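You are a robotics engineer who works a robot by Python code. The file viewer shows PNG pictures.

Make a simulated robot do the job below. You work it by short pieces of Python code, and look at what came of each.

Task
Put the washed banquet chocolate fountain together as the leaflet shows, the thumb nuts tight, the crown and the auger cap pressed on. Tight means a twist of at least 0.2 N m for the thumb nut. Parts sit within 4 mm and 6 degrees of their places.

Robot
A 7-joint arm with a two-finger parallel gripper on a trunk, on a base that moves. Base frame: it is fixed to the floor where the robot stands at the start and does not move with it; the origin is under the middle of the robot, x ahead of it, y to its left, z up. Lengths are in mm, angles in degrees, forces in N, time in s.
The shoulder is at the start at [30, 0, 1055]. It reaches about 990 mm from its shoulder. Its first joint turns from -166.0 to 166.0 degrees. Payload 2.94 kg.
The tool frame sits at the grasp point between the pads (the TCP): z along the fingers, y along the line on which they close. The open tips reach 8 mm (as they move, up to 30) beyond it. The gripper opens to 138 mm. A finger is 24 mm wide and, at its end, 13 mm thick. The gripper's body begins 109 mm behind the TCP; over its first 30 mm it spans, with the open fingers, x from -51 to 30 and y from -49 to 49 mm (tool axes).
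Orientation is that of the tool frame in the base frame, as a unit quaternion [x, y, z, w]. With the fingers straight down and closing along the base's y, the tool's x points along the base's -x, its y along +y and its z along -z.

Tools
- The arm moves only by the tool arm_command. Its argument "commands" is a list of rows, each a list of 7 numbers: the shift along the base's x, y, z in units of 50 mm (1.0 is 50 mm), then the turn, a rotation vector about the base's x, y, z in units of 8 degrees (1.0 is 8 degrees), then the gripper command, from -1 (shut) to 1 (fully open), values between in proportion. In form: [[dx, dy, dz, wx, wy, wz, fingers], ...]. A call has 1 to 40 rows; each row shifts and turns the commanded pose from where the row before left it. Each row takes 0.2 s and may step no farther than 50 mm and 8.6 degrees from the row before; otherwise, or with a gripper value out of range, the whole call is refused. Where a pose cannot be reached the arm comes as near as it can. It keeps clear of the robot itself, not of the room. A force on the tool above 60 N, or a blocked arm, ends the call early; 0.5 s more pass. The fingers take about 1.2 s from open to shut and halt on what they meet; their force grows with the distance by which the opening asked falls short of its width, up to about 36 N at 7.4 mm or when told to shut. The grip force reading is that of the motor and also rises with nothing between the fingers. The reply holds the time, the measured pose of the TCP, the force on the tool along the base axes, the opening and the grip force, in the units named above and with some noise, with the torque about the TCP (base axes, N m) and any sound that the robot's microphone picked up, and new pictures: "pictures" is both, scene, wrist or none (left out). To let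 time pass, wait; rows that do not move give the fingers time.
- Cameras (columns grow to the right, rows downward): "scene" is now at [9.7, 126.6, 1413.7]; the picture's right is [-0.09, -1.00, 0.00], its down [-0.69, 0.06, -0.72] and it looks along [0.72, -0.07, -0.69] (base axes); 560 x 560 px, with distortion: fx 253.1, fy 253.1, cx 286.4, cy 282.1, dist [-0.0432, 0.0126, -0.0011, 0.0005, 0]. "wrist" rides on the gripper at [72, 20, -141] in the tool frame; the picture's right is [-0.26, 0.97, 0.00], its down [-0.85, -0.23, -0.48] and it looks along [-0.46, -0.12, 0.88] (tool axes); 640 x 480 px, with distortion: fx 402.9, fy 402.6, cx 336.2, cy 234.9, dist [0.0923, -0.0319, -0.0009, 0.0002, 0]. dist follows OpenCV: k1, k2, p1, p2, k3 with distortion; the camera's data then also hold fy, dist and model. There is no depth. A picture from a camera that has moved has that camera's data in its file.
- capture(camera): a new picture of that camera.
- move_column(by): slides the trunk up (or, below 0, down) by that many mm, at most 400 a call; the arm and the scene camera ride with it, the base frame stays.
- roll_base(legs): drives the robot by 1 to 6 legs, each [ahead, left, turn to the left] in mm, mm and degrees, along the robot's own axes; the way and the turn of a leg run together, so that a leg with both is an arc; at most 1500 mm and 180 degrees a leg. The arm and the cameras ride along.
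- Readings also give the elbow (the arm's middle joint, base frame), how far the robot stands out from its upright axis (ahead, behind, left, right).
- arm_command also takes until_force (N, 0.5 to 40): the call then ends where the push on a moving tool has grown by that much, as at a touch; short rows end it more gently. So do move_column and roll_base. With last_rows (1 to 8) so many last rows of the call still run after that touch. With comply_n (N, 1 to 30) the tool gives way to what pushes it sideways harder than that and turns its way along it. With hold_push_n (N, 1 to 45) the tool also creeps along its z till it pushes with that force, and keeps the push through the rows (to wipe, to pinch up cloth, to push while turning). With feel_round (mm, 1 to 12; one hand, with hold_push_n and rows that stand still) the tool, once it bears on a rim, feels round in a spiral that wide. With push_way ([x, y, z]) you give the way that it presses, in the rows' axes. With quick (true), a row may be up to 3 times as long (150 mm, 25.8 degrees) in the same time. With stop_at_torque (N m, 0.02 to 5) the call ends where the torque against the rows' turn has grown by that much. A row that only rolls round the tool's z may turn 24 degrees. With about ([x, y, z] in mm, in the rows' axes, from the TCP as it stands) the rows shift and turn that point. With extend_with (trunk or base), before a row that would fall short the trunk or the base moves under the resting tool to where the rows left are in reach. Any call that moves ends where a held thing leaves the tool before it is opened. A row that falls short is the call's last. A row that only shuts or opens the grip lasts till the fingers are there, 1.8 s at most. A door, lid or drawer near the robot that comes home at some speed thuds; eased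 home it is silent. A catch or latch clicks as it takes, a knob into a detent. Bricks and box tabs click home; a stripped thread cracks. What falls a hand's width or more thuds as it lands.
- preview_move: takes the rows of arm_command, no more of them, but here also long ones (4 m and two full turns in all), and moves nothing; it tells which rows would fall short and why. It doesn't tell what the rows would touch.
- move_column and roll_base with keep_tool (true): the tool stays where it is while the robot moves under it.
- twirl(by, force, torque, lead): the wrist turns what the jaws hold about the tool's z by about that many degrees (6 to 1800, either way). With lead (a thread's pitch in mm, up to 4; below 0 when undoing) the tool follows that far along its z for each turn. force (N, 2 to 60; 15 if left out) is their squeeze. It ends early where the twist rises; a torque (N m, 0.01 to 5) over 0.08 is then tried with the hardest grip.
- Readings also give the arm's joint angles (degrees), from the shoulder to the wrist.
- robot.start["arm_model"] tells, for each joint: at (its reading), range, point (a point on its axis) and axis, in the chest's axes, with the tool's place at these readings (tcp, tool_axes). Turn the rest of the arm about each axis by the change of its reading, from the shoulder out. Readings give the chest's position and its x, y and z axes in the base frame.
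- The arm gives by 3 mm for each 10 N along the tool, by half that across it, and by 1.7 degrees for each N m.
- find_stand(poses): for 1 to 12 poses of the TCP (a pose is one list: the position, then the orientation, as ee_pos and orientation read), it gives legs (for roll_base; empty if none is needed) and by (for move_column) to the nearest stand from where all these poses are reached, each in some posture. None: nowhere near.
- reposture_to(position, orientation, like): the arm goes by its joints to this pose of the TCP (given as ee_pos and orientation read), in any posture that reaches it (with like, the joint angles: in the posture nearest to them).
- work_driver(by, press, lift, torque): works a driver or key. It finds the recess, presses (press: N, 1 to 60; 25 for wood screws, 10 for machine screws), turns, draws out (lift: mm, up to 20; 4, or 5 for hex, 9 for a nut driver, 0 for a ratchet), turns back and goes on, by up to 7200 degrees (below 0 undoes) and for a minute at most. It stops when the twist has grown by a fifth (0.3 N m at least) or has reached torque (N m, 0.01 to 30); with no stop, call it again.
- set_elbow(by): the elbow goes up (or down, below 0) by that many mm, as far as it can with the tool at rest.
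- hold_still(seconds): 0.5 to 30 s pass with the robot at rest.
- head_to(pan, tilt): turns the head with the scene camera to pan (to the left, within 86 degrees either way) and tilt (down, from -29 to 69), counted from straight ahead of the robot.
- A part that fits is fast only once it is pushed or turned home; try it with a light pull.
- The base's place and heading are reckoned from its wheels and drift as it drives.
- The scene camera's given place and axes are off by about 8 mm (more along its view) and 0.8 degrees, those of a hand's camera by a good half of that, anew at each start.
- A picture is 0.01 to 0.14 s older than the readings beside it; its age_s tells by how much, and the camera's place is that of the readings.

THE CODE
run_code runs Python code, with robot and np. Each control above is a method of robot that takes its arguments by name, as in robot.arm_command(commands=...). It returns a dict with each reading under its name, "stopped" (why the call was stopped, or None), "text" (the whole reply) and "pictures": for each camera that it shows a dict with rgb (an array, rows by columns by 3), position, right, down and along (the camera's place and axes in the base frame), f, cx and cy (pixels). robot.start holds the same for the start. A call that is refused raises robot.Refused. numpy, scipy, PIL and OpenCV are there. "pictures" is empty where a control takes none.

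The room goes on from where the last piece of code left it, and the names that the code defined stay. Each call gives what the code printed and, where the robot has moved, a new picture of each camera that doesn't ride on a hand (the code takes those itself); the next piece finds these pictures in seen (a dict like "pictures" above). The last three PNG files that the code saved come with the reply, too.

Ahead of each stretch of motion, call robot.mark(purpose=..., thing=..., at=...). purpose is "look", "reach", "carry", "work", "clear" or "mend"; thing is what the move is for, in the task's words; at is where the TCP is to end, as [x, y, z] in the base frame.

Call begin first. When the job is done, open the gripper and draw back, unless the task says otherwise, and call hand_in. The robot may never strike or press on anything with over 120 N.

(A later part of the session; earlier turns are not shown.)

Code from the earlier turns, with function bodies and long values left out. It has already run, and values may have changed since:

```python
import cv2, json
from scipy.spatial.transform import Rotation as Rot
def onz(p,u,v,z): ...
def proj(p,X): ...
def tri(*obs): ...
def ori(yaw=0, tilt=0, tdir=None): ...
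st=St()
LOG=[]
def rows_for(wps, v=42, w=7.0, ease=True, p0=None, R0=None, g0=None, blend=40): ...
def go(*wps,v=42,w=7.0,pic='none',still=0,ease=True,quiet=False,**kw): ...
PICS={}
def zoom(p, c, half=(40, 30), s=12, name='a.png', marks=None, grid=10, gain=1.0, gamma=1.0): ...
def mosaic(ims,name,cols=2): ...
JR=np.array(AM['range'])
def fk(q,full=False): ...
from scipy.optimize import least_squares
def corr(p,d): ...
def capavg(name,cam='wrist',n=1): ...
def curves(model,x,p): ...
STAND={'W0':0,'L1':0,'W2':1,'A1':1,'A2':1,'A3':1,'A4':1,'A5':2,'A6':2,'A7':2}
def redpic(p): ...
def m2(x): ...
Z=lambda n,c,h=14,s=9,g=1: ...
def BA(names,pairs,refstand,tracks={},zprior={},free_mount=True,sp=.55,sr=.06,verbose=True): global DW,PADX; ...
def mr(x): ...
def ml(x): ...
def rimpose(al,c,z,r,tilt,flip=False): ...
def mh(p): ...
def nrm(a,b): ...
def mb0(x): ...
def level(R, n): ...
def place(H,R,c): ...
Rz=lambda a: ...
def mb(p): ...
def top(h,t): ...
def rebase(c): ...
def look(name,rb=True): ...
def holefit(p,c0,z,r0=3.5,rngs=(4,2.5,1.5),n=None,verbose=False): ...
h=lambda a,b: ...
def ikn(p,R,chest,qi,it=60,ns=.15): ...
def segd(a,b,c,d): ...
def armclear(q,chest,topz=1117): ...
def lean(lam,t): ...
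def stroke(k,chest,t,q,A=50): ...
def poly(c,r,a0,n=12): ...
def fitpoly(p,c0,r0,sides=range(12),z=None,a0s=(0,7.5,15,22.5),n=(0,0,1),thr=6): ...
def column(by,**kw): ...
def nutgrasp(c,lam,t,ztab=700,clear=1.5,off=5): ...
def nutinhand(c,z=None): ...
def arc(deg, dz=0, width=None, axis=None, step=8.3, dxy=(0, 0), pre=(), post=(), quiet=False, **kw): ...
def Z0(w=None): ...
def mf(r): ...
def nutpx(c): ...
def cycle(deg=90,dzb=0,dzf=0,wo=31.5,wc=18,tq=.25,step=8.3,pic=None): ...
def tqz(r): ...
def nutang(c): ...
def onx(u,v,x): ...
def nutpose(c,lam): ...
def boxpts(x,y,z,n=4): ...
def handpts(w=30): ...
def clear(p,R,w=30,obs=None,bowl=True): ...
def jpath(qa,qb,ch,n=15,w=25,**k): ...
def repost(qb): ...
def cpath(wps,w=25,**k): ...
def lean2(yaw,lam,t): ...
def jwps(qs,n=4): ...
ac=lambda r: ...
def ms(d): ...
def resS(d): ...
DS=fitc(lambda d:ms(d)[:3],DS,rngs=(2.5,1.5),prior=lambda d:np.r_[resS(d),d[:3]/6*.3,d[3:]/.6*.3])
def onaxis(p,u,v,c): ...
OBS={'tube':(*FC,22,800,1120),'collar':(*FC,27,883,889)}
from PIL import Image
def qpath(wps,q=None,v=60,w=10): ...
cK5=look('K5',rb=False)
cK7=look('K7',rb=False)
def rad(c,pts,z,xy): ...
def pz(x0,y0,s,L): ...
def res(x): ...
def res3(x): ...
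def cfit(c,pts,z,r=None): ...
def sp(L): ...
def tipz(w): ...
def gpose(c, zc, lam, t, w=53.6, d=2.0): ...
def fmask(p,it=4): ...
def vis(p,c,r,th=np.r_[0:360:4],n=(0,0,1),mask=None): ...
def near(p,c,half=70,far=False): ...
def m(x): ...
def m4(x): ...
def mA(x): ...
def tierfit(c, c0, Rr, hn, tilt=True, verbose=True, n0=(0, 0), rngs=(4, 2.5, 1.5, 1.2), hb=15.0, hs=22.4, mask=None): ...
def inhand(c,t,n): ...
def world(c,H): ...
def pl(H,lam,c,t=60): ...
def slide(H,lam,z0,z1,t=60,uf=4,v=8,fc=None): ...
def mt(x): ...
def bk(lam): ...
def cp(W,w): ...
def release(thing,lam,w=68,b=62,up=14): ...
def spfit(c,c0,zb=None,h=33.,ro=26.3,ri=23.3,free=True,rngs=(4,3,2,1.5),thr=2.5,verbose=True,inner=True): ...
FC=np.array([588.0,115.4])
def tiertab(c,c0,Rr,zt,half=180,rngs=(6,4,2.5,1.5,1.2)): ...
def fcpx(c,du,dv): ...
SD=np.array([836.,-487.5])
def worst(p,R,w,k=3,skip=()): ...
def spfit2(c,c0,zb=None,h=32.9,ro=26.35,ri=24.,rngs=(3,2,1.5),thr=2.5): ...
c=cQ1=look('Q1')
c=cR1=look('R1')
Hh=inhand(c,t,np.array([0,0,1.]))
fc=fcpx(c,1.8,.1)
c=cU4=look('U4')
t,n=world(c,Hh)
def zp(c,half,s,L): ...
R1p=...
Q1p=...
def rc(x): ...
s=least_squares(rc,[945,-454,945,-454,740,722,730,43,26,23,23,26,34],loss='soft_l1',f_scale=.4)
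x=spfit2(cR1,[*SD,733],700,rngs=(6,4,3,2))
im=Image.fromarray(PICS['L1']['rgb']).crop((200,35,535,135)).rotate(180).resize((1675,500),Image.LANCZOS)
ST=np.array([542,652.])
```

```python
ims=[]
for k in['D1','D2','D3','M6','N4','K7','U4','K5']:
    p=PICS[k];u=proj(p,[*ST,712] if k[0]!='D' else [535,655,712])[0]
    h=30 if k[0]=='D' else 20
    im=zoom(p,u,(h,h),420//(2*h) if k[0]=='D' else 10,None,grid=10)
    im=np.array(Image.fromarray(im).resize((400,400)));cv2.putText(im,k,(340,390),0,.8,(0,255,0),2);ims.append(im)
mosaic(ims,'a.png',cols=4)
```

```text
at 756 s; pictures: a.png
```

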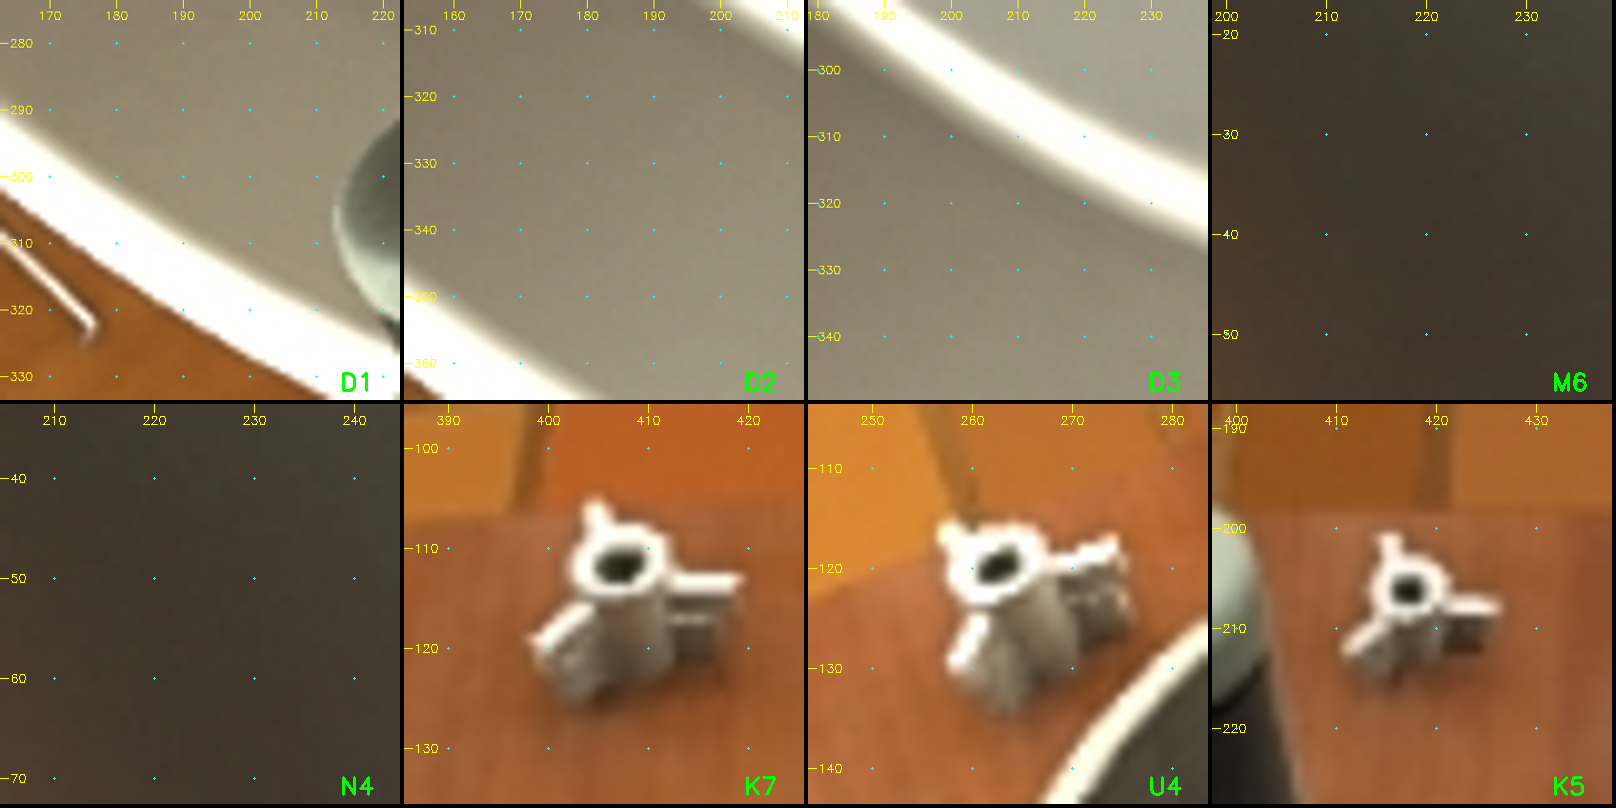

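```python
print('hub',tri((cK7,407.1,111.7),(cU4,262.5,119.7),(cK5,417.2,206.3)))
print('finA',tri((cK7,419.5,113.2),(cU4,274.7,117.5),(cK5,426.4,207.9)))
print('finB',tri((cK7,398.5,119.7),(cU4,258.4,130.2),(cK5,410.9,212.3)))
print('finC',tri((cK7,404.6,105.3),(cU4,257.2,115.4),(cK5,415.3,200.5)))
for z in (722,726,730):
    print(z,[onz(cK7,*uv,z).round(1) for uv in[(407.1,111.7),(419.5,113.2),(398.5,119.7),(404.6,105.3)]])
print(onz(cK7,403.5,125,700),onz(cK7,416.8,121,700),onz(cK7,409,123.5,700))
sU=capavg('U4s','scene');cs=corr(sU,DS);zoom(sU,(155,411),(14,14),24,'a.png',grid=5)
```

```text
hub (array([541. , 661.2, 719.3]), [0.7, 0.1, 0.7])
finA (array([564.6, 659.6, 714.2]), [1.1, 0.5, 0.6])
finB (array([525.4, 645.3, 714. ]), [0.8, 0.9, 0.8])
finC (array([534.4, 681.9, 717.4]), [0.7, 0.3, 0.5])
722 [array([542.1, 658.5, 722. ]), array([566.5, 651.6, 722. ]), array([527. , 637.8, 722. ]), array([535.6, 677.3, 722. ])]
726 [array([542.7, 653.9, 726. ]), array([567. , 647.2, 726. ]), array([527.7, 633.4, 726. ]), array([536.3, 672.7, 726. ])]
730 [array([543.4, 649.4, 730. ]), array([567.5, 642.7, 730. ]), array([528.5, 629.1, 730. ]), array([537.1, 668. , 730. ])]
[534.20360847 645.75782086 700.        ] [559.92417043 654.49589791 700.        ] [544.90509152 648.95350135 700.        ]
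at 756 s; pictures: a.png
```

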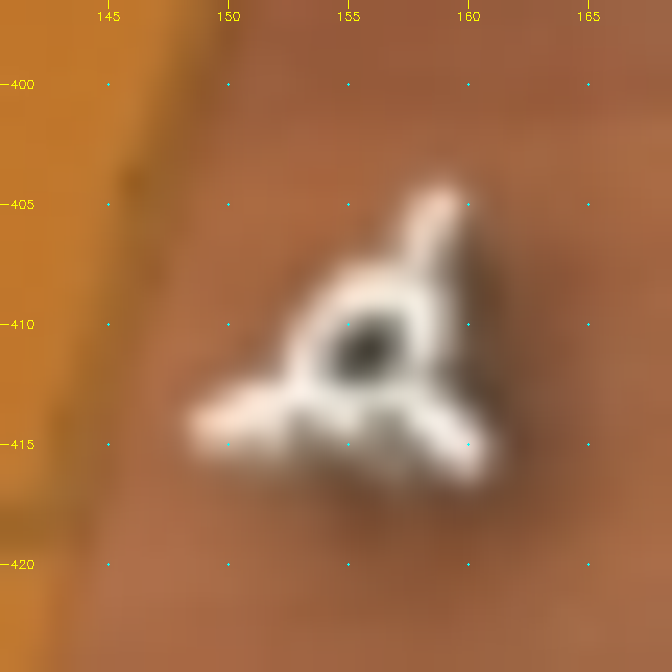

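```python
SD=np.array([837.2,-488.5]);CR=np.array([941.8,-456.7]);ST=np.array([541.3,659.5]);CP=np.array([466.,-86.])
def pv(wps):
    rows,_,_,_=rows_for(wps,v=330,w=45,ease=False)
    try: return robot.preview_move(commands=rows)['text'].split('\n')[0][:230]
    except Exception as e: return 'REF '+str(e)[:150]
def padpose(c,lam,t,zt=14,xt=0): 
    R=lean(lam,t);return np.array(c,float)-R.apply([xt,0,zt]),R
pc=st.p+bk(-103)*62+[0,0,14]
for dy,dz in((195,0),(195,70),(150,70)):
    S=np.array([0,dy,dz]);sh=lambda w:(w[0]+S,w[1])
    gD=gpose(SD,710.5,-195,58,52,5);up=lambda w,h:(w[0]+[0,0,h],w[1])
    top_=padpose([*FC,1215],-103,58);low=padpose([*FC,1100],-103,58)
    gS=padpose([*ST,722],-128,60);gS2=padpose([*ST,722],-68,60);gK=padpose([*CR,736.6],-195,60)
    print(dy,dz)
    print(' D ',pv([(pc,st.R),sh(up(gD,60)),sh(gD),sh(up(gD,60)),sh(top_),sh(low)]))
    print(' K ',pv([(pc,st.R),sh(up(gK,60)),sh(gK),sh(up(gK,60)),sh(top_),sh(low)]))
    for g_,nm in((gS,'S128'),(gS2,'S68')):
        print(' ',nm,pv([(pc,st.R),sh(top_),sh(padpose([520,330,1230],-110,60)),sh(up(g_,250)),sh(g_),sh(up(g_,250)),sh(padpose([520,330,1230],-110,60)),sh(top_)]))
```

```text
195 0
 D  every row is in reach
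 K  every row is in reach
  S128 every row is in reach
  S68 would fall short: row 4 (row 4: joint 2 at its end (1 is at the shoulder); short by 31.0 mm and 1.0 degrees; another posture of the arm reaches the last pose; with extend_with the robot looks for a place from which the rows are in
195 70
 D  every row is in reach
 K  every row is in reach
  S128 every row is in reach
  S68 every row is in reach
150 70
 D  every row is in reach
 K  every row is in reach
  S128 every row is in reach
  S68 every row is in reach
at 756 s; pictures: scene
```

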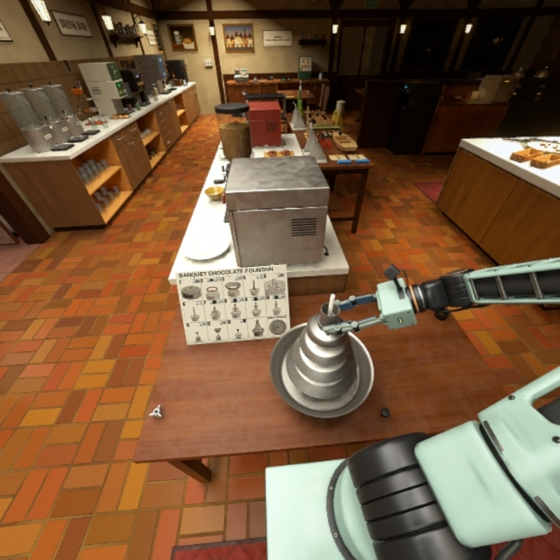

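```python
def swivel(q):
    pts=fk(np.array(q,float),True)[2];S,E,Wr=pts[1],pts[3],pts[5];a=(Wr-S)/np.linalg.norm(Wr-S);e=(E-S)-a*((E-S)@a)
    up=np.array([0,0,1.])-a*a[2];up/=np.linalg.norm(up);rt=np.cross(a,up);return np.degrees(np.arctan2(e@rt,e@up)),np.linalg.norm(Wr-S)
last=None
for r in LOG[-75:]:
    if 'joint angles' in r:
        q=np.array(r['joint angles'])
        if last is None or np.abs(q-last).max()>6: print(r['time'],np.round(r['ee_pos']),q.round(),np.round(swivel(q)),np.round(r['elbow']))
        last=q
print(fk(q,True)[2].round())
```

```text
554.0 [654. 128. 848.] [-13.  62.  -0.  89. -22.  58. -22.] [ -0. 555.] [ 546.  194. 1365.]
559.7 [658. 115. 847.] [ 5. 65. -2. 81. 12. 65. 10.] [ -2. 585.] [ 561.   84. 1349.]
568.8 [ 871. -290. 1087.] [47. 55.  0. 73. 84. 48. 62.] [  0. 611.] [ 434. -113. 1404.]
570.7 [ 937. -280. 1052.] [42. 66.  0. 58. 82. 46. 70.] [  0. 654.] [ 476. -110. 1343.]
573.8 [ 938. -280. 1121.] [41. 59. -3. 59. 79. 48. 77.] [ -3. 653.] [ 466.  -96. 1379.]
578.5 [ 592.  100. 1479.] [ 71.  36.  76.  67.  28. 115.  90.] [ 46. 630.] [ 326.  -78. 1511.]
591.0 [ 591.  102. 1182.] [ 72.  50.  64. 100.  10.  85.  63.] [ 45. 509.] [ 335. -143. 1445.]
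596.7 [ 607.   47. 1157.] [71. 56. 60. 90.  6. 91. 61.] [ 46. 548.] [ 349. -161. 1416.]
600.2 [ 505. -251.  813.] [106.  87.  37.  81.  10.  54.  46.] [ 44. 583.] [ 141. -233. 1216.]
605.5 [ 520. -236.  808.] [105.  88.  38.  83.  11.  51.  46.] [ 44. 576.] [ 149. -234. 1211.]
610.6 [ 583.  100. 1207.] [ 98.  35.  74. 120.  27.  66.  64.] [ 35. 414.] [ 225.  -99. 1517.]
617.5 [ 586.   98. 1049.] [ 85.  54.  56. 123.  17.  48.  55.] [ 42. 398.] [ 275. -178. 1426.]
623.7 [584.  99. 924.] [ 78.  70.  44. 117.  11.  40.  47.] [ 45. 430.] [ 320. -216. 1325.]
625.7 [568.  38. 939.] [ 82.  67.  42. 112.  10.  50.  46.] [ 41. 454.] [ 294. -214. 1343.]
628.3 [ 659. -158.  797.] [96. 92. 43. 95. 27. 24. 41.] [ 56. 530.] [ 205. -237. 1186.]
630.4 [ 681. -140.  733.] [ 93. 102.  43.  87.  26.  22.  37.] [ 60. 561.] [ 225. -228. 1125.]
635.9 [ 584.  100. 1194.] [ 96.  35.  70. 121.  29.  64.  61.] [ 34. 408.] [ 234.  -96. 1517.]
646.8 [584. 100. 946.] [ 78.  67.  45. 118.  13.  41.  47.] [ 44. 422.] [ 316. -209. 1347.]
648.9 [570.  40. 959.] [ 82.  64.  43. 113.  12.  51.  46.] [ 40. 447.] [ 288. -208. 1363.]
652.4 [ 479. -435.  814.] [117.  90.  42.  83.  40.  27.  41.] [ 50. 578.] [  80. -211. 1204.]
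661.8 [ 586.   99. 1206.] [ 94.  31.  68. 120.  32.  68.  60.] [ 30. 415.] [ 239.  -77. 1532.]
663.2 [ 586.   99. 1161.] [ 90.  37.  64. 122.  28.  61.  58.] [ 33. 404.] [ 251. -108. 1504.]
671.5 [584. 100. 979.] [ 78.  60.  45. 120.  18.  44.  46.] [ 40. 412.] [ 315. -193. 1387.]
673.6 [570.  38. 992.] [ 82.  58.  43. 115.  16.  54.  45.] [ 36. 440.] [ 290. -193. 1396.]
677.1 [ 817. -257.  798.] [ 86. 111.  71.  85.  28. -22.  50.] [ 91. 571.] [ 274. -207. 1084.]
678.8 [ 836. -259.  739.] [ 80. 116.  68.  72.  18. -14.  58.] [ 89. 614.] [ 310. -190. 1061.]
684.9 [ 583.  101. 1203.] [ 97.  30.  73. 121.  28.  65.  64.] [ 31. 411.] [ 227.  -72. 1534.]
693.9 [ 584.  100. 1005.] [ 80.  55.  51. 124.  16.  42.  54.] [ 40. 395.] [ 300. -178. 1420.]
695.9 [ 569.   40. 1018.] [ 85.  52.  48. 119.  14.  52.  52.] [ 37. 421.] [ 278. -173. 1428.]
699.8 [ 688. -420.  810.] [ 98. 101.  58.  76.  41.   5.  43.] [ 70. 603.] [ 200. -231. 1140.]
701.1 [ 698. -425.  767.] [ 94. 106.  56.  66.  41.  10.  43.] [ 69. 632.] [ 224. -224. 1112.]
709.3 [ 583.   99. 1206.] [ 96.  33.  70. 120.  30.  67.  61.] [ 32. 414.] [ 232.  -87. 1521.]
716.9 [ 585.   98. 1032.] [ 82.  55.  51. 122.  19.  48.  50.] [ 40. 403.] [ 291. -181. 1421.]
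718.8 [ 569.   37. 1046.] [ 86.  52.  49. 117.  17.  58.  50.] [ 37. 431.] [ 269. -178. 1431.]
722.6 [ 806. -344.  799.] [ 83. 104.  64.  73.  38.  -9.  49.] [ 77. 613.] [ 290. -221. 1127.]
724.3 [ 826. -346.  740.] [ 75. 110.  63.  58.  38.  -3.  49.] [ 76. 655.] [ 334. -194. 1089.]
730.5 [ 587.  104. 1200.] [ 92.  25.  66. 121.  34.  67.  59.] [ 24. 410.] [ 249.  -44. 1547.]
737.1 [ 584.  102. 1060.] [ 80.  44.  52. 125.  24.  48.  52.] [ 34. 389.] [ 292. -139. 1467.]
739.2 [ 571.   41. 1074.] [ 84.  43.  49. 119.  21.  58.  50.] [ 31. 419.] [ 272. -139. 1476.]
742.2 [ 692. -257.  806.] [91. 91. 42. 84. 38. 26. 42.] [ 51. 575.] [ 234. -239. 1198.]
743.4 [ 704. -252.  767.] [88. 96. 42. 77. 38. 27. 40.] [ 52. 598.] [ 255. -232. 1163.]
750.8 [ 583.   99. 1208.] [ 93.  29.  65. 120.  34.  69.  58.] [ 27. 413.] [ 245.  -68. 1535.]
752.4 [ 585.   98. 1163.] [ 89.  34.  61. 122.  31.  63.  55.] [ 30. 403.] [ 254.  -96. 1518.]
756.4 [ 583.   97. 1089.] [ 83.  45.  53. 123.  26.  55.  50.] [ 35. 399.] [ 279. -146. 1467.]
[[  30.    0. -140.]
 [  30.    0.    0.]
 [  39.  -76.   76.]
 [  90. -265.  239.]
 [ 183. -278.  169.]
 [ 341. -250.   -7.]
 [ 353. -190.  -41.]]
at 756 s; pictures: none, as the robot has not moved
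```

```python
def simq(q,wps,ch,Wt=np.ones(7),step=12,ret=False,k0=0.):
    q=np.array(q,float);Ra=Rot.from_matrix(np.array(st.r['chest axes']).T)
    pp,RR=fk(q);p=Ra.apply(pp)+ch;R=Ra*Rot.from_matrix(RR)
    rows,_,_,_=rows_for(wps,v=step,w=2.5,ease=False,p0=p,R0=R);out=[]
    for r in rows:
        p=p+np.array(r[:3])*50;R=Rot.from_rotvec(np.radians(np.array(r[3:6])*8))*R
        pl_=Ra.inv().apply(p-ch);Rm=(Ra.inv()*R).as_matrix()
        for it in range(3):
            pp,RR,pts,axs=fk(q,True);e=np.concatenate([(pl_-pp)/300,Rot.from_matrix(Rm@RR.T).as_rotvec()])
            J=np.concatenate([np.cross(axs,pp-pts).T/300,axs.T]);Wi=np.diag(1/np.array(Wt,float));Ji=Wi@J.T@np.linalg.inv(J@Wi@J.T+1e-5*np.eye(6))
            q=np.clip(q+np.degrees(Ji@e),JR[:,0],JR[:,1])
        out.append((q.copy(),p.copy(),Ra.apply(fk(q,True)[2])+ch,np.linalg.norm(e)*300))
    return out if ret else q
ch=np.array(st.r['chest position'])
tests=[([86,52,49,117,17,58,50],[([680,-150,970],lean(-138,58)),([806,-344,799],lean(-195,55))],[83,104,64,73,38,-9,49]),
([82,58,43,115,16,54,45],[([680,-130,950],lean(-135,58)),([817,-257,798],lean(-192,55))],[86,111,71,85,28,-22,50]),
([82,64,43,113,12,51,46],[([545,-150,925],lean(-135,60)),([479,-435,814],lean(-192,60))],[117,90,42,83,40,27,41]),
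([71,56,60,90,6,91,61],[([560,-130,1000],lean(-115,61)),([505,-251,813],lean(-145,60))],[106,87,37,81,10,54,46]),
([75,110,63,58,38,-3,49],[([823,-343,797],lean(-193,55)),([715,-176,997],lean(-150,55)),([604,46,1211],lean(-110,55)),([587,104,1200],lean(-103,55))],[92,25,66,121,34,67,59])]
for q0,w_,q1 in tests: print(simq(q0,w_,ch).round(),q1)
```

```text
[148. 118.  16.  98. 150.  13.  25.] [83, 104, 64, 73, 38, -9, 49]
[138. 118.  11. 108. 161.  14.   8.] [86, 111, 71, 85, 28, -22, 50]
[164. 118.  -8. 110. 123.  42.  18.] [117, 90, 42, 83, 40, 27, 41]
[160. 118.  20.  79.  73.  84.  29.] [106, 87, 37, 81, 10, 54, 46]
[-164.  118. -147.  147.  164. -115. -172.] [92, 25, 66, 121, 34, 67, 59]
at 756 s; pictures: none, as the robot has not moved
```

```python
import time
def mkpath(q,wps,ch,step=25,w=5):
    Ra=Rot.from_matrix(np.array(st.r['chest axes']).T)
    pp,RR=fk(np.array(q,float));p=Ra.apply(pp)+ch;R=Ra*Rot.from_matrix(RR)
    rows,_,_,_=rows_for(wps,v=step,w=w,ease=False,p0=p,R0=R);out=[]
    for r in rows:
        p=p+np.array(r[:3])*50;R=Rot.from_rotvec(np.radians(np.array(r[3:6])*8))*R
        out.append((Ra.inv().apply(p-ch),(Ra.inv()*R).as_matrix()))
    return out
def simp(q,path,Wt,kup=0,ret=False):
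    q=np.array(q,float);Wi=np.diag(1/np.array(Wt,float));out=[]
    for pl_,Rm in path:
        for it in range(2):
            pp,RR,pts,axs=fk(q,True);e=np.concatenate([(pl_-pp)/300,Rot.from_matrix(Rm@RR.T).as_rotvec()])
            J=np.concatenate([np.cross(axs,pp-pts).T/300,axs.T]);Ji=Wi@J.T@np.linalg.inv(J@Wi@J.T+1e-4*np.eye(6))
            dq=Ji@e
            if it==0 and kup:
                g=np.array([np.cross(axs[i],pts[3]-pts[i])[2]/360 if i<3 else 0 for i in range(7)]);dq+=kup*(np.eye(7)-Ji@J)@Wi@g
            dq*=min(1,.25/max(np.abs(dq).max(),1e-9));q=np.clip(q+np.degrees(dq),JR[:,0],JR[:,1])
        out.append((q.copy(),np.linalg.norm(e)*300))
    return out if ret else q
tests+=[([92,25,66,121,34,67,59],[([584,102,1060],lean(-103,55))],[80,44,52,125,24,48,52]),
 ([94,31,68,120,32,68,60],[([584,100,979],lean(-103,60))],[78,60,45,120,18,44,46]),
 ([113.5,97.5,42,74.1,37.5,27.5,41.3],[([492,-435,812],lean(-190,60)),([531,-238,1022],lean(-150,60)),([567,-40,1240],lean(-116,60)),([586,99,1206],lean(-103,60))],[94,31,68,120,32,68,60]),
 ([47,55,0,73,84,48,62],[([937,-280,1052],lean(-170,62))],[42,66,0,58,82,46,70])]
paths=[mkpath(q0,w_,ch) for q0,w_,q1 in tests]
def rr(x):
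    Wt=np.exp(np.r_[x[:3],1*0+x[3],x[4],x[5],0]);return np.array([swivel(simp(t_[0],pa,Wt,x[6]))[0]-swivel(t_[2])[0] for t_,pa in zip(tests,paths)]+list(.7*x[:6]))
t0=time.time();best=None
for x0 in([1,0,0,0,0,0,0],[2,1,1,0,0,0,.02]):
    s=least_squares(rr,x0,diff_step=None,x_scale=[1,1,1,1,1,1,.02],max_nfev=12)
    print(s.x.round(2),s.fun[:len(tests)].round(1),round(time.time()-t0))
    if best is None or s.cost<best.cost: best=s
```

```text
[ 1.69 -0.55  0.68  0.   -0.04 -0.04  0.  ] [ -6.1 -10.7  -6.4  -9.2  78.3  43.5  16.6  84.3   0.1] 37
[1.87 0.92 1.11 0.   0.01 0.02 0.02] [-2.1 -6.6 -2.8 -5.3 78.7 44.7 17.9 86.8 -2.3] 63
at 756 s; pictures: none, as the robot has not moved
```

```python
q0=np.array(robot.start['arm_model']['at'])
pp,RR=fk(st.r['joint angles']);print(Rot.from_matrix(np.array(st.r['chest axes']).T).apply(pp)+ch,st.r['ee_pos'])
paths=[mkpath(t_[0],t_[1],ch) for t_ in tests]
for t_,pa in zip(tests,paths): print(simp(t_[0],pa,np.ones(7)).round(),t_[2])
t0=time.time()
s=least_squares(rr,[.3,0,0,0,0,0,0],x_scale=[1,1,1,1,1,1,.02],max_nfev=12)
print(s.x.round(3),s.fun[:len(tests)].round(1),round(time.time()-t0));XW=s.x
```

```text
[ 582.77479684   98.75963483 1088.88282424] [583.2, 96.6, 1089.3]
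[ 83. 105.  65.  73.  38. -10.  49.] [83, 104, 64, 73, 38, -9, 49]
[ 87. 114.  73.  85.  30. -22.  45.] [86, 111, 71, 85, 28, -22, 50]
[117.  90.  42.  83.  39.  26.  42.] [117, 90, 42, 83, 40, 27, 41]
[106.  88.  37.  81.  10.  54.  46.] [106, 87, 37, 81, 10, 54, 46]
[ 90.  25.  64. 121.  34.  67.  58.] [92, 25, 66, 121, 34, 67, 59]
[ 80.  44.  52. 125.  24.  48.  52.] [80, 44, 52, 125, 24, 48, 52]
[ 78.  61.  46. 120.  18.  43.  47.] [78, 60, 45, 120, 18, 44, 46]
[ 94.  32.  69. 120.  31.  67.  60.] [94, 31, 68, 120, 32, 68, 60]
[42. 65. -0. 59. 83. 45. 69.] [42, 66, 0, 58, 82, 46, 70]
[ 0.537  0.387  0.554 -0.001  0.675  0.501  0.004] [-0.2  1.9  1.4 -0.2 -1.1 -0.1  0.2  0.8 -0.1] 12
at 756 s; pictures: none, as the robot has not moved
```

```python
def envdist(P,fc):
    cy=[(161,700,862),(110,862,882),(91,882,940),(73,940,996),(55,996,1060),(27,1060,1120),(6,1120,1167)]
    rr_=np.hypot(P[:,0]-fc[0],P[:,1]-fc[1]);o=1e9
    for r_,z0,z1 in cy:
        dr=rr_-r_;dz=np.maximum(P[:,2]-z1,z0-P[:,2]);o=min(o,np.min(np.where((dr>0)&(dz>0),np.hypot(dr,dz),np.maximum(dr,dz))))
    return o
def armpts(q,ch):
    Ra=Rot.from_matrix(np.array(st.r['chest axes']).T);p=Ra.apply(fk(q,True)[2])+ch;s_=np.linspace(0,1,10)[:,None]
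    return np.concatenate([p[1]*(1-s_)+p[3]*s_,p[3]*(1-s_)+p[5]*s_,p[6:7]]),p
def simrun(q,wps,ch,fc=None,pr=4):
    fc=FC if fc is None else fc;out=simp(q,mkpath(q,wps,ch),np.ones(7),ret=True);mn=[1e9,1e9,0]
    for i,(qq,e) in enumerate(out):
        P,p=armpts(qq,ch);d=envdist(P,fc)-65;hd=np.linalg.norm(P-(ch+[0,127,350]),axis=1).min();mn=[min(mn[0],d),min(mn[1],hd),max(mn[2],e)]
        if pr and(i%pr==0 or i==len(out)-1): print('  ',qq.round(),'sw',np.round(swivel(qq)),'el',p[3].round(),'fount',round(d),'head',round(hd),'e',round(e,1))
    print(' min fountain %.0f head %.0f err %.1f'%tuple(mn),'end',qq.round(),np.round(swivel(qq)));return qq
def toswivel(q,target):
    q=np.array(q,float);p0_,R0m=fk(q)
    for k in range(400):
        sw=swivel(q)[0]
        if abs(sw-target)<.5: break
        pp,RR,pts,axs=fk(q,True);e=np.concatenate([(p0_-pp)/300,Rot.from_matrix(R0m@RR.T).as_rotvec()])
        J=np.concatenate([np.cross(axs,pp-pts).T/300,axs.T]);n=np.linalg.svd(J)[2][-1]
        if abs(swivel(q+n*.5)[0]-target)>abs(sw-target): n=-n
        q=q+n*.7+np.degrees(np.linalg.pinv(J)@e)
    return q
qn=np.array(st.r['joint angles'],float);q1_=simp(qn,mkpath(qn,[(pc,st.R)],ch),np.ones(7))
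ch2=ch+[0,-195,0]
gD=gpose(SD,710.5,-195,58,52,5);top_=padpose([*FC,1215],-110,58);low=padpose([*FC,1095],-110,58)
print('to D');qa=simrun(q1_,[up(gD,60),gD],ch2,pr=0)
print('D to fountain');qb=simrun(qa,[up(gD,60),padpose([720,-200,1000],-150,58),top_,low],ch2,pr=0)
for lamS in(-128,-68):
  gS=padpose([*ST,722],lamS,60)
  for sw in(None,0,-15):
    print('stab',lamS,sw);qq=qb if sw is None else toswivel(qb,sw);print(qq.round())
    qc=simrun(qq,[(low[0]+bk(-110)*50+[0,0,14],low[1]),padpose([570,75,1220],-110,58),padpose([620,330,1220],-112,60),up(gS,250),gS],ch2,pr=0)
```

```text
to D
 min fountain 325 head 352 err 78.4 end [ 84. 118.  78.  71.  24. -15.  41.] [ 98. 619.]
D to fountain
 min fountain 115 head 261 err 6.2 end [ 73.  46.  75. 144.  60.  15.  42.] [ 44. 285.]
stab -128 None
[ 73.  46.  75. 144.  60.  15.  42.]
 min fountain 96 head 57 err 342.0 end [ 69. -84. 112.  75. 164.  22.  88.] [-69. 603.]
stab -128 0
[  8.  16.   2. 144.  89.  56.  24.]
 min fountain 96 head 129 err 118.5 end [-104.  118.  -82.   51.  164.    8.  119.] [-95. 670.]
stab -128 -15
[-33.  22. -43. 144.  93.  70.  24.]
 min fountain 96 head 104 err 68.8 end [-104.  118.  -82.   51.  164.    8.  119.] [-95. 670.]
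stab -68 None
[ 73.  46.  75. 144.  60.  15.  42.]
 min fountain 71 head 59 err 333.3 end [118. -84. 147.  41. 119.  60.  51.] [-33. 690.]
stab -68 0
[  8.  16.   2. 144.  89.  56.  24.]
 min fountain 41 head 129 err 47.3 end [-50. 108.  12.  19.  64.  49.  67.] [ 13. 712.]
stab -68 -15
[-33.  22. -43. 144.  93.  70.  24.]
 min fountain 50 head 112 err 47.9 end [-55. 109. -14.  19.  95.  53.  65.] [-15. 712.]
at 756 s; pictures: none, as the robot has not moved
```

```python
for dy in(-195,):
  ch2=ch+[0,dy,0]
  q1b=q1_
  for lamF in(-90,-78):
    top_=padpose([*FC,1215],lamF,58);low=padpose([*FC,1095],lamF,58)
    print('== dy',dy,'lamF',lamF)
    for lamD in(-178,):
        gD=gpose(SD,710.5,lamD,58,52,5)
        qa=simrun(q1b,[up(gD,60),gD],ch2,pr=0)
        qb=simrun(qa,[up(gD,60),padpose([720,-200,1000],-135,58),top_,low],ch2,pr=0)
    for lamS in(-128,-68):
      gS=padpose([*ST,722],lamS,60)
      for sw in(None,15,0):
        qq=qb if sw is None else toswivel(qb,sw);print('stab',lamS,sw,qq.round())
        qc=simrun(qq,[(low[0]+bk(lamF)*50+[0,0,14],low[1]),padpose([595,70,1225],lamF,58),padpose([640,370,1200],-92,60),up(gS,230),gS],ch2,pr=0)
```

```text
== dy -195 lamF -90
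 min fountain 329 head 353 err 1.9 end [ 72. 105.  48.  55.  44.  18.  47.] [ 57. 660.]
 min fountain 115 head 283 err 2.1 end [ 60.  44.  63. 129.  33.  38.  58.] [ 38. 369.]
stab -128 None [ 60.  44.  63. 129.  33.  38.  58.]
 min fountain 12 head 280 err 2.6 end [-46. 115.  66.  51.   3. -44. 109.] [ 79. 671.]
stab -128 15 [ 37.  28.  34. 129.  57.  53.  37.]
 min fountain 77 head 209 err 202.1 end [-103.  115.  -67.   55.  164.   13.   83.] [-82. 661.]
stab -128 0 [  8.  24.   1. 129.  67.  65.  30.]
 min fountain 75 head 183 err 173.8 end [-103.  118.  -80.   51.  164.    8.  114.] [-94. 670.]
stab -68 None [ 60.  44.  63. 129.  33.  38.  58.]
 min fountain 21 head 280 err 44.5 end [-45. 110.  42.  19.  30.  45.  71.] [ 44. 712.]
stab -68 15 [ 37.  28.  34. 129.  57.  53.  37.]
 min fountain 34 head 209 err 45.9 end [-47. 109.  27.  19.  47.  46.  69.] [ 29. 712.]
stab -68 0 [  8.  24.   1. 129.  67.  65.  30.]
 min fountain 42 head 183 err 47.2 end [-50. 108.  11.  19.  65.  49.  67.] [ 12. 712.]
== dy -195 lamF -78
 min fountain 329 head 353 err 1.9 end [ 72. 105.  48.  55.  44.  18.  47.] [ 57. 660.]
 min fountain 115 head 304 err 1.6 end [ 53.  46.  59. 119.  24.  50.  60.] [ 38. 419.]
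stab -128 None [ 53.  46.  59. 119.  24.  50.  60.]
 min fountain 16 head 299 err 2.4 end [-46. 115.  65.  51.   4. -44. 110.] [ 78. 671.]
stab -128 15 [ 31.  32.  29. 119.  47.  61.  41.]
 min fountain 75 head 231 err 199.8 end [-103.  116.  -69.   55.  164.   12.   86.] [-84. 662.]
stab -128 0 [  7.  29.   1. 119.  58.  72.  32.]
 min fountain 75 head 197 err 171.8 end [-103.  118.  -80.   51.  164.    8.  115.] [-94. 670.]
stab -68 None [ 53.  46.  59. 119.  24.  50.  60.]
 min fountain 20 head 299 err 44.4 end [-45. 110.  43.  19.  28.  45.  71.] [ 45. 712.]
stab -68 15 [ 31.  32.  29. 119.  47.  61.  41.]
 min fountain 35 head 231 err 46.1 end [-48. 109.  25.  19.  49.  47.  68.] [ 27. 712.]
stab -68 0 [  7.  29.   1. 119.  58.  72.  32.]
 min fountain 42 head 197 err 47.2 end [-51. 108.  11.  19.  66.  49.  66.] [ 11. 712.]
at 756 s; pictures: none, as the robot has not moved
```

```python
seen_=set()
for r in LOG:
    if 'chest position' in r:
        k=(round(r['robot x, y, heading'][0],-1),round(r['robot x, y, heading'][1],-1),round(r['chest position'][2],-1))
        if k not in seen_: seen_.add(k);print(k,end=' ')
print()
def plan(dy,dz,lamF=-88,lamS=-68,sw=None,dx=0):
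    ch2=ch+[dx,dy,dz];print('==',dy,dz,lamF,sw)
    top_=padpose([*FC,1215],lamF,58);low=padpose([*FC,1095],lamF,58)
    gD=gpose(SD,710.5,-188,58,52,5)
    qa=simrun(q1_,[up(gD,60),gD],ch2,pr=0)
    qb=simrun(qa,[up(gD,60),padpose([720,-200,1000],-135,58),top_,low],ch2,pr=0)
    gS=padpose([*ST,722],lamS,60);qq=qb if sw is None else toswivel(qb,sw)
    qc=simrun(qq,[(low[0]+bk(lamF)*50+[0,0,14],low[1]),padpose([595,70,1225],lamF,58),padpose([600,400,1200],-80,60),up(gS,230),gS],ch2,pr=0)
    qd=simrun(qc,[up(gS,230),padpose([600,400,1200],-80,60),padpose([*FC,1215],lamF,60),padpose([*FC,1125],lamF,60)],ch2,pr=0)
    gK=padpose([*CR,736.6],-190,60)
    qe=simrun(qd,[padpose([590,40,1140],lamF,60),padpose([720,-200,1000],-135,58),up(gK,60),gK],ch2,pr=0)
for dy,dz,sw in((-120,-130,None),(-120,-130,5),(-150,-100,5),(-90,-170,5)): plan(dy,dz,sw=sw)
```

```text
(-0.0, -0.0, 1060.0) (140.0, 420.0, 1050.0) (140.0, 420.0, 1060.0) (150.0, -30.0, 1050.0) (150.0, -30.0, 1060.0) (50.0, -30.0, 1060.0) (50.0, -30.0, 1140.0) (200.0, -170.0, 1140.0) (200.0, -170.0, 1230.0) (90.0, -20.0, 1230.0) (260.0, 920.0, 1230.0) (260.0, 920.0, 1220.0) (190.0, 130.0, 1230.0) (190.0, 120.0, 1230.0) (190.0, 120.0, 1220.0) 
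== -120 -130 -88 None
 min fountain 240 head 351 err 1.7 end [77. 90. 50. 68. 50.  8. 53.] [ 55. 626.]
 min fountain 115 head 208 err 1.9 end [ 76.  24.  68. 119.  37.  69.  61.] [ 24. 422.]
 min fountain -60 head 214 err 1.4 end [-22.  92.  49.  64.  23.  28.  68.] [ 55. 639.]
 min fountain -49 head 212 err 1.6 end [ 79.  23.  71. 117.  39.  73.  63.] [ 24. 431.]
 min fountain 152 head 271 err 2.0 end [61. 93. 51. 53. 51.  5. 60.] [ 55. 667.]
== -120 -130 -88 5
 min fountain 240 head 351 err 1.7 end [77. 90. 50. 68. 50.  8. 53.] [ 55. 626.]
 min fountain 115 head 208 err 1.9 end [ 76.  24.  68. 119.  37.  69.  61.] [ 24. 422.]
 min fountain -28 head 169 err 1.3 end [-26.  87.  39.  64.  43.  32.  56.] [ 42. 639.]
 min fountain -20 head 165 err 1.3 end [ 43.  11.  27. 117.  51.  84.  51.] [  5. 431.]
 min fountain 152 head 214 err 1.5 end [ 47.  84.  15.  53. 103.  22.  43.] [ 16. 667.]
== -150 -100 -88 5
 min fountain 280 head 351 err 2.7 end [80. 97. 58. 71. 48.  1. 45.] [ 67. 616.]
 min fountain 115 head 217 err 2.7 end [ 71.  28.  68. 122.  37.  61.  61.] [ 27. 404.]
 min fountain -14 head 171 err 1.3 end [-34.  93.  35.  51.  46.  36.  59.] [ 38. 671.]
 min fountain -9 head 168 err 1.4 end [ 36.  12.  24. 120.  54.  78.  49.] [  5. 412.]
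 min fountain 152 head 216 err 1.6 end [ 44.  85.  12.  56. 117.  24.  32.] [ 13. 659.]
== -90 -170 -88 5
 min fountain 194 head 351 err 0.9 end [74. 83. 43. 65. 50. 14. 64.] [ 45. 636.]
 min fountain 115 head 205 err 1.4 end [ 80.  20.  68. 113.  38.  79.  62.] [ 21. 447.]
 min fountain -38 head 167 err 1.2 end [-19.  82.  43.  75.  40.  28.  57.] [ 45. 605.]
 min fountain -33 head 163 err 1.3 end [ 50.   9.  30. 111.  49.  91.  55.] [  5. 458.]
 min fountain 152 head 212 err 1.2 end [49. 82. 16. 49. 87. 22. 59.] [ 16. 674.]
at 756 s; pictures: none, as the robot has not moved
```

```python
def under(lam,t): return ori(lam+180,t,lam+180)
def pp_(c,R,zt=24): return np.array(c,float)-R.apply([0,0,zt]),R
for dy,dz in((-195,0),(-170,-60)):
  ch2=ch+[0,dy,dz];lamF=-88
  top_=padpose([*FC,1215],lamF,58);low=padpose([*FC,1095],lamF,58);gD=gpose(SD,710.5,-180,58,52,5)
  print('=====',dy,dz)
  qa=simrun(q1_,[up(gD,60),gD],ch2,pr=0)
  qb=simrun(qa,[up(gD,60),padpose([720,-200,1000],-135,58),top_,low],ch2,pr=0)
  for f_,nm in((lean,'top'),(under,'under')):
    for tS in(30,40):
      for sw in(None,0):
        qq=qb if sw is None else toswivel(qb,sw);print(nm,tS,sw,end='')
        gS=pp_([*ST,714],f_(-128,tS))
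        Rm=lean(-100,35) if nm=='top' else ori(-10,15,60)
        qc=simrun(qq,[(low[0]+bk(lamF)*50+[0,0,14],low[1]),padpose([595,70,1225],lamF,50),pp_([600,330,1190],Rm),up(gS,200),gS],ch2,pr=0)
```

```text
===== -195 0
 min fountain 329 head 352 err 2.3 end [ 73. 106.  51.  58.  45.  14.  44.] [ 61. 655.]
 min fountain 115 head 286 err 1.9 end [ 59.  44.  62. 127.  32.  40.  58.] [ 38. 378.]
top 30 None min fountain 139 head 196 err 77.4 end [-82. 104. -56.  27.  61.  32. 172.] [-59. 707.]
top 30 0 min fountain 139 head 144 err 77.3 end [-82. 104. -56.  27.  61.  32. 172.] [-59. 707.]
top 40 None min fountain 139 head 191 err 36.3 end [-86.  98. -37.  45.  56.   9. 172.] [-41. 682.]
top 40 0 min fountain 139 head 144 err 23.6 end [-86.  98. -37.  45.  56.   9. 172.] [-41. 682.]
under 30 None min fountain 139 head 222 err 3.0 end [-61. 102.  40.  26. -71.  35.  46.] [ 42. 707.]
under 30 0 min fountain 139 head 152 err 2.3 end [-67.  99.  15.  26. -40.  30.  39.] [ 16. 707.]
under 40 None min fountain 139 head 222 err 2.4 end [-62.  94.  22.  45. -98.  22.  90.] [ 25. 682.]
under 40 0 min fountain 139 head 152 err 1.5 end [-76.  93. -11.  45. -49.   8.  75.] [-12. 682.]
===== -170 -60
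 min fountain 297 head 352 err 1.7 end [74. 97. 47. 63. 46. 15. 50.] [ 55. 642.]
 min fountain 115 head 251 err 1.8 end [ 66.  35.  67. 125.  34.  51.  61.] [ 32. 389.]
top 30 None min fountain 139 head 42 err 114.8 end [ 88. -84. 127.  56.  79.  30. 161.] [-54. 658.]
top 30 0 min fountain 139 head 134 err 53.4 end [-85.  86. -34.  53.  50.  22. 172.] [-36. 665.]
top 40 None min fountain 139 head 42 err 87.0 end [ 85. -84. 133.  66. 106.  16. 132.] [-49. 633.]
top 40 0 min fountain 139 head 134 err 31.9 end [-82.  81. -20.  65.  40.  -0. 172.] [-21. 637.]
under 30 None min fountain 127 head 208 err 2.3 end [-54.  86.  35.  53. -81.  32.  63.] [ 37. 665.]
under 30 0 min fountain 139 head 145 err 1.2 end [-64.  82.  12.  53. -50.  22.  53.] [ 12. 665.]
under 40 None min fountain 139 head 208 err 2.3 end [ -56.   82.   26.   65. -112.   26.  102.] [ 28. 637.]
under 40 0 min fountain 139 head 145 err 1.6 end [-83.  81. -22.  65. -60.  -1.  94.] [-23. 637.]
at 756 s; pictures: none, as the robot has not moved
```

```python
def planC(dy,dz,lamF=-95,tS=25,sw=None,lamS=-68,lamP=-95,pr=0):
    ch2=ch+[0,dy,dz];print('=====',dy,dz,lamF,tS,sw)
    top_=padpose([*FC,1215],lamF,58);low=padpose([*FC,1095],lamF,58);gD=gpose(SD,710.5,-188,58,52,5)
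    qa=simrun(q1_,[up(gD,60),gD],ch2,pr=0)
    qb=simrun(qa,[up(gD,60),padpose([720,-200,1000],-135,58),top_,low],ch2,pr=0)
    gS=pp_([*ST,714],lean(lamS,tS));qq=qb if sw is None else toswivel(qb,sw)
    qc=simrun(qq,[(low[0]+bk(lamF)*50+[0,0,14],low[1]),padpose([590,75,1225],lamF,45),pp_([570,330,1170],lean(-80,tS)),up(gS,150),gS],ch2,pr=pr)
    qd=simrun(qc,[up(gS,150),pp_([570,330,1170],lean(-80,tS)),pp_([*FC,1205],lean(lamP,tS)),pp_([*FC,1125],lean(lamP,tS))],ch2,pr=0)
    gK=padpose([*CR,736.6],-195,60)
    qe=simrun(qd,[pp_([*FC,1190],lean(lamP,tS)),padpose([720,-150,1080],-135,50),up(gK,60),gK],ch2,pr=0)
    qf=simrun(qe,[up(gK,60),padpose([740,-170,1050],-135,60),padpose([*FC,1225],lamF,60),padpose([*FC,1145],lamF,60)],ch2,pr=0)
planC(-115,-110);planC(-115,-110,sw=5);planC(-115,-110,sw=-10,tS=22);planC(-100,-130,sw=0,tS=22)
```

```text
===== -115 -110 -95 25 None
 min fountain 249 head 351 err 1.6 end [76. 92. 49. 64. 50.  9. 53.] [ 54. 637.]
 min fountain 115 head 161 err 3.2 end [ 81.  23.  70. 125.  41.  63.  59.] [ 23. 390.]
 min fountain 139 head 62 err 46.5 end [101. -84. 124.  54.  93.  64.  86.] [-56. 664.]
 min fountain 121 head 61 err 1.7 end [ 92. -23.  74. 113.  46.  85.  64.] [-29. 449.]
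 min fountain -38 head 65 err 388.7 end [164. -84. 118.  78. 160.  61.  75.] [-64. 595.]
 min fountain -38 head 145 err 334.4 end [130. -30.  93. 121.  71. 111.  37.] [-34. 407.]
===== -115 -110 -95 25 5
 min fountain 249 head 351 err 1.6 end [76. 92. 49. 64. 50.  9. 53.] [ 54. 637.]
 min fountain 115 head 161 err 3.2 end [ 81.  23.  70. 125.  41.  63.  59.] [ 23. 390.]
 min fountain 83 head 118 err 2.6 end [-41.  80.  36.  54. -19.  39. 126.] [ 36. 665.]
 min fountain 86 head 107 err 1.7 end [ 45.  -4.  41. 113.  29.  72.  81.] [ -4. 449.]
 min fountain 143 head 110 err 2.8 end [ 53.  89.  30.  52. 115.  13.  19.] [ 33. 667.]
 min fountain 135 head 158 err 3.6 end [ 67.   9.  49. 121.  53.  79.  54.] [  7. 407.]
===== -115 -110 -95 22 -10
 min fountain 249 head 351 err 1.6 end [76. 92. 49. 64. 50.  9. 53.] [ 54. 637.]
 min fountain 115 head 161 err 3.2 end [ 81.  23.  70. 125.  41.  63.  59.] [ 23. 390.]
 min fountain 139 head 118 err 2.4 end [-60.  76.  -5.  51.  33.  44. 104.] [ -5. 671.]
 min fountain 120 head 118 err 1.4 end [-35.  -4. -32. 112.  21.  70.  90.] [  3. 453.]
 min fountain 143 head 149 err 2.2 end [ 25.  89. -31.  52. 138.  37.  59.] [-33. 667.]
 min fountain 135 head 154 err 1.7 end [-17.   7. -41. 121.  59.  88.  48.] [ -5. 407.]
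===== -100 -130 -95 22 0
 min fountain 226 head 351 err 1.1 end [74. 88. 45. 63. 50. 12. 58.] [ 49. 641.]
 min fountain 115 head 158 err 2.2 end [ 84.  20.  70. 122.  42.  68.  59.] [ 20. 402.]
 min fountain 110 head 127 err 1.8 end [-45.  74.  26.  57.  -9.  40. 123.] [ 25. 655.]
 min fountain 114 head 124 err 1.4 end [ 19.  -4.  16. 109.  24.  75.  85.] [ -1. 466.]
 min fountain 143 head 125 err 1.4 end [ 42.  84.   3.  51. 116.  24.  44.] [  4. 669.]
 min fountain 135 head 156 err 1.5 end [ 35.   5.  13. 119.  55.  87.  53.] [  1. 421.]
at 756 s; pictures: none, as the robot has not moved
```

```python
def planB(dz=-110,lamD=-203,tD=60,lamF=-103,tS=25,sw=None,lamP=-95,pr=0):
    ch2=ch+[0,0,dz];print('=====',dz,lamD,tS,sw)
    top_=padpose([*FC,1215],lamF,tD);low=padpose([*FC,1095],lamF,tD);gD=gpose(SD,710.5,lamD,tD,52,5)
    mid=padpose([720,-250,1010],-160,tD)
    qm=simrun(q1_,[mid],ch,pr=0)
    qa=simrun(qm,[up(gD,60),gD],ch2,pr=0)
    qa2=simrun(qa,[up(gD,60),up(mid,dz)],ch2,pr=0)
    qb=simrun(qa2,[top_,low],ch,pr=0)
    gS=pp_([*ST,714],lean(-68,tS));qq=qb if sw is None else toswivel(qb,sw)
    qc=simrun(qq,[(low[0]+bk(lamF)*50+[0,0,14],low[1]),padpose([590,75,1225],lamF,50),pp_([590,350,1170],lean(-80,tS+10)),up(gS,150),gS],ch,pr=pr)
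    qd=simrun(qc,[up(gS,150),pp_([580,350,1170],lean(-80,tS)),pp_([*FC,1205],lean(lamP,tS)),pp_([*FC,1125],lean(lamP,tS))],ch,pr=0)
    return qd
planB();planB(sw=10);planB(sw=0);planB(dz=-140,lamD=-198,sw=-10);None
```

```text
===== -110 -203 25 None
 min fountain 193 head 350 err 0.9 end [89. 62. 43. 95. 42. 35. 57.] [ 38. 531.]
 min fountain 208 head 374 err 1.5 end [69. 96. 45. 43. 56. 10. 60.] [ 49. 685.]
 min fountain 216 head 373 err 2.0 end [89. 62. 43. 95. 42. 36. 57.] [ 37. 531.]
 min fountain 115 head 284 err 1.4 end [ 83.  42.  55. 124.  28.  55.  51.] [ 33. 395.]
 min fountain 127 head 221 err 1.9 end [-33.  82.  27.  73.  -8.  20. 110.] [ 30. 611.]
 min fountain 121 head 151 err 1.2 end [ 54.   9.  37. 121.  22.  60.  65.] [  6. 412.]
===== -110 -203 25 10
 min fountain 193 head 350 err 0.9 end [89. 62. 43. 95. 42. 35. 57.] [ 38. 531.]
 min fountain 208 head 374 err 1.5 end [69. 96. 45. 43. 56. 10. 60.] [ 49. 685.]
 min fountain 216 head 373 err 2.0 end [89. 62. 43. 95. 42. 36. 57.] [ 37. 531.]
 min fountain 115 head 284 err 1.4 end [ 83.  42.  55. 124.  28.  55.  51.] [ 33. 395.]
 min fountain 127 head 180 err 1.3 end [-36.  80.  22.  73.   7.  20.  99.] [ 24. 611.]
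 min fountain 121 head 149 err 1.0 end [ 31.   7.  13. 121.  26.  61.  61.] [  2. 412.]
===== -110 -203 25 0
 min fountain 193 head 350 err 0.9 end [89. 62. 43. 95. 42. 35. 57.] [ 38. 531.]
 min fountain 208 head 374 err 1.5 end [69. 96. 45. 43. 56. 10. 60.] [ 49. 685.]
 min fountain 216 head 373 err 2.0 end [89. 62. 43. 95. 42. 36. 57.] [ 37. 531.]
 min fountain 115 head 284 err 1.4 end [ 83.  42.  55. 124.  28.  55.  51.] [ 33. 395.]
 min fountain 127 head 170 err 1.2 end [-40.  79.  16.  73.  22.  21.  89.] [ 17. 611.]
 min fountain 121 head 147 err 1.0 end [ 14.   7.  -6. 121.  28.  62.  59.] [ -1. 412.]
===== -140 -198 25 -10
 min fountain 193 head 350 err 0.9 end [89. 62. 43. 95. 42. 35. 57.] [ 38. 531.]
 min fountain 201 head 374 err 1.7 end [67. 92. 37. 43. 53. 18. 70.] [ 39. 686.]
 min fountain 206 head 373 err 2.9 end [89. 62. 43. 95. 42. 36. 57.] [ 37. 531.]
 min fountain 115 head 284 err 1.4 end [ 83.  42.  55. 124.  28.  55.  51.] [ 33. 395.]
 min fountain 127 head 161 err 1.2 end [-45.  78.   7.  73.  42.  24.  76.] [  8. 611.]
 min fountain 121 head 142 err 1.2 end [ -6.   8. -27. 121.  31.  64.  56.] [ -4. 412.]
at 756 s; pictures: none, as the robot has not moved
```

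```python
OBS['sp']=(*FC,26.7,880,1077);OBS['t4']=(*FC,46,1037,1053);OBS['t4b']=(*FC,55,1036,1040);OBS['crown']=(*CR,43.5,700,737)
lamD=-203;gD,RD=gpose(SD,710.5,lamD,58,52,5);preD=gD+bk(lamD)*18+[0,0,62]
W=[(pc,st.R,72),([690,-210,1030],lean(-155,59),70),(preD+[0,0,120],RD,70)]
d=cp(W,70);print(sorted(d.items(),key=lambda z:z[1])[:6]);print(worst(gD,RD,66,skip=('SD',)))
txt=pv(W+[(gD+[0,0,120],RD)]);print(txt)
if 'every row' in txt:
    release('smallest tier',-103)
    robot.mark(purpose='reach',thing='fourth spacer',at=[float(x) for x in gD])
    r=go(*W[1:])
    r=column(-120)
    c=cV1=look('V1');print(st.p,preD)
    Image.fromarray(PICS['V1']['rgb']).save('b.png')
    x=spfit2(c,[*SD,733],700,rngs=(6,4,3,2,1.5))
    zoom(c,proj(c,[*SD,720])[0],(60,60),8,'a.png',marks=curves(spfit2.m,x,c),gamma=.55)
```

```text
[('sp', 8), ('tube', 12), ('t4', 13), ('t4b', 26), ('rod', 41), ('t3', 70)]
[('crown', 27), ('stand', 145), ('peg', 179)]
every row is in reach
t 767.6 stop None | p [809.9, -474.6, 919.4] z [ 0.782 -0.328 -0.53 ] yaw 157.1 | F [-0.7, -0.2, -0.8] T [-0.01, -0.01, -0.01] | w 70.8 gf 0.0 | J [75.1, 85.2, 48.1, 59.5, -153.4, -3.2, -89.5]
   >> ["joints allow a turn about the tool's z of: [300.0, -90.0]"]
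t 769.7 stop None | p [809.6, -476.0, 798.8] z [ 0.782 -0.328 -0.531] yaw 157.1 | F [-0.7, 0.6, 0.1] T [-0.02, 0.0, 0.0] | w 70.8 gf 0.1 | J [75.3, 85.0, 48.3, 59.7, -155.9, -3.1, -86.9]
[193.8, 120.8, 1106.3] [-329.0, 125.0]
[ 809.93765855 -474.86657835  799.26205922] [ 807.90217402 -476.0638107   798.4151793 ]
fit [ 838.06 -489.    731.34] n [25, 27, 26, 23] med 0.11 rms 0.36
at 770 s; pictures: scene, b.png, a.png
```

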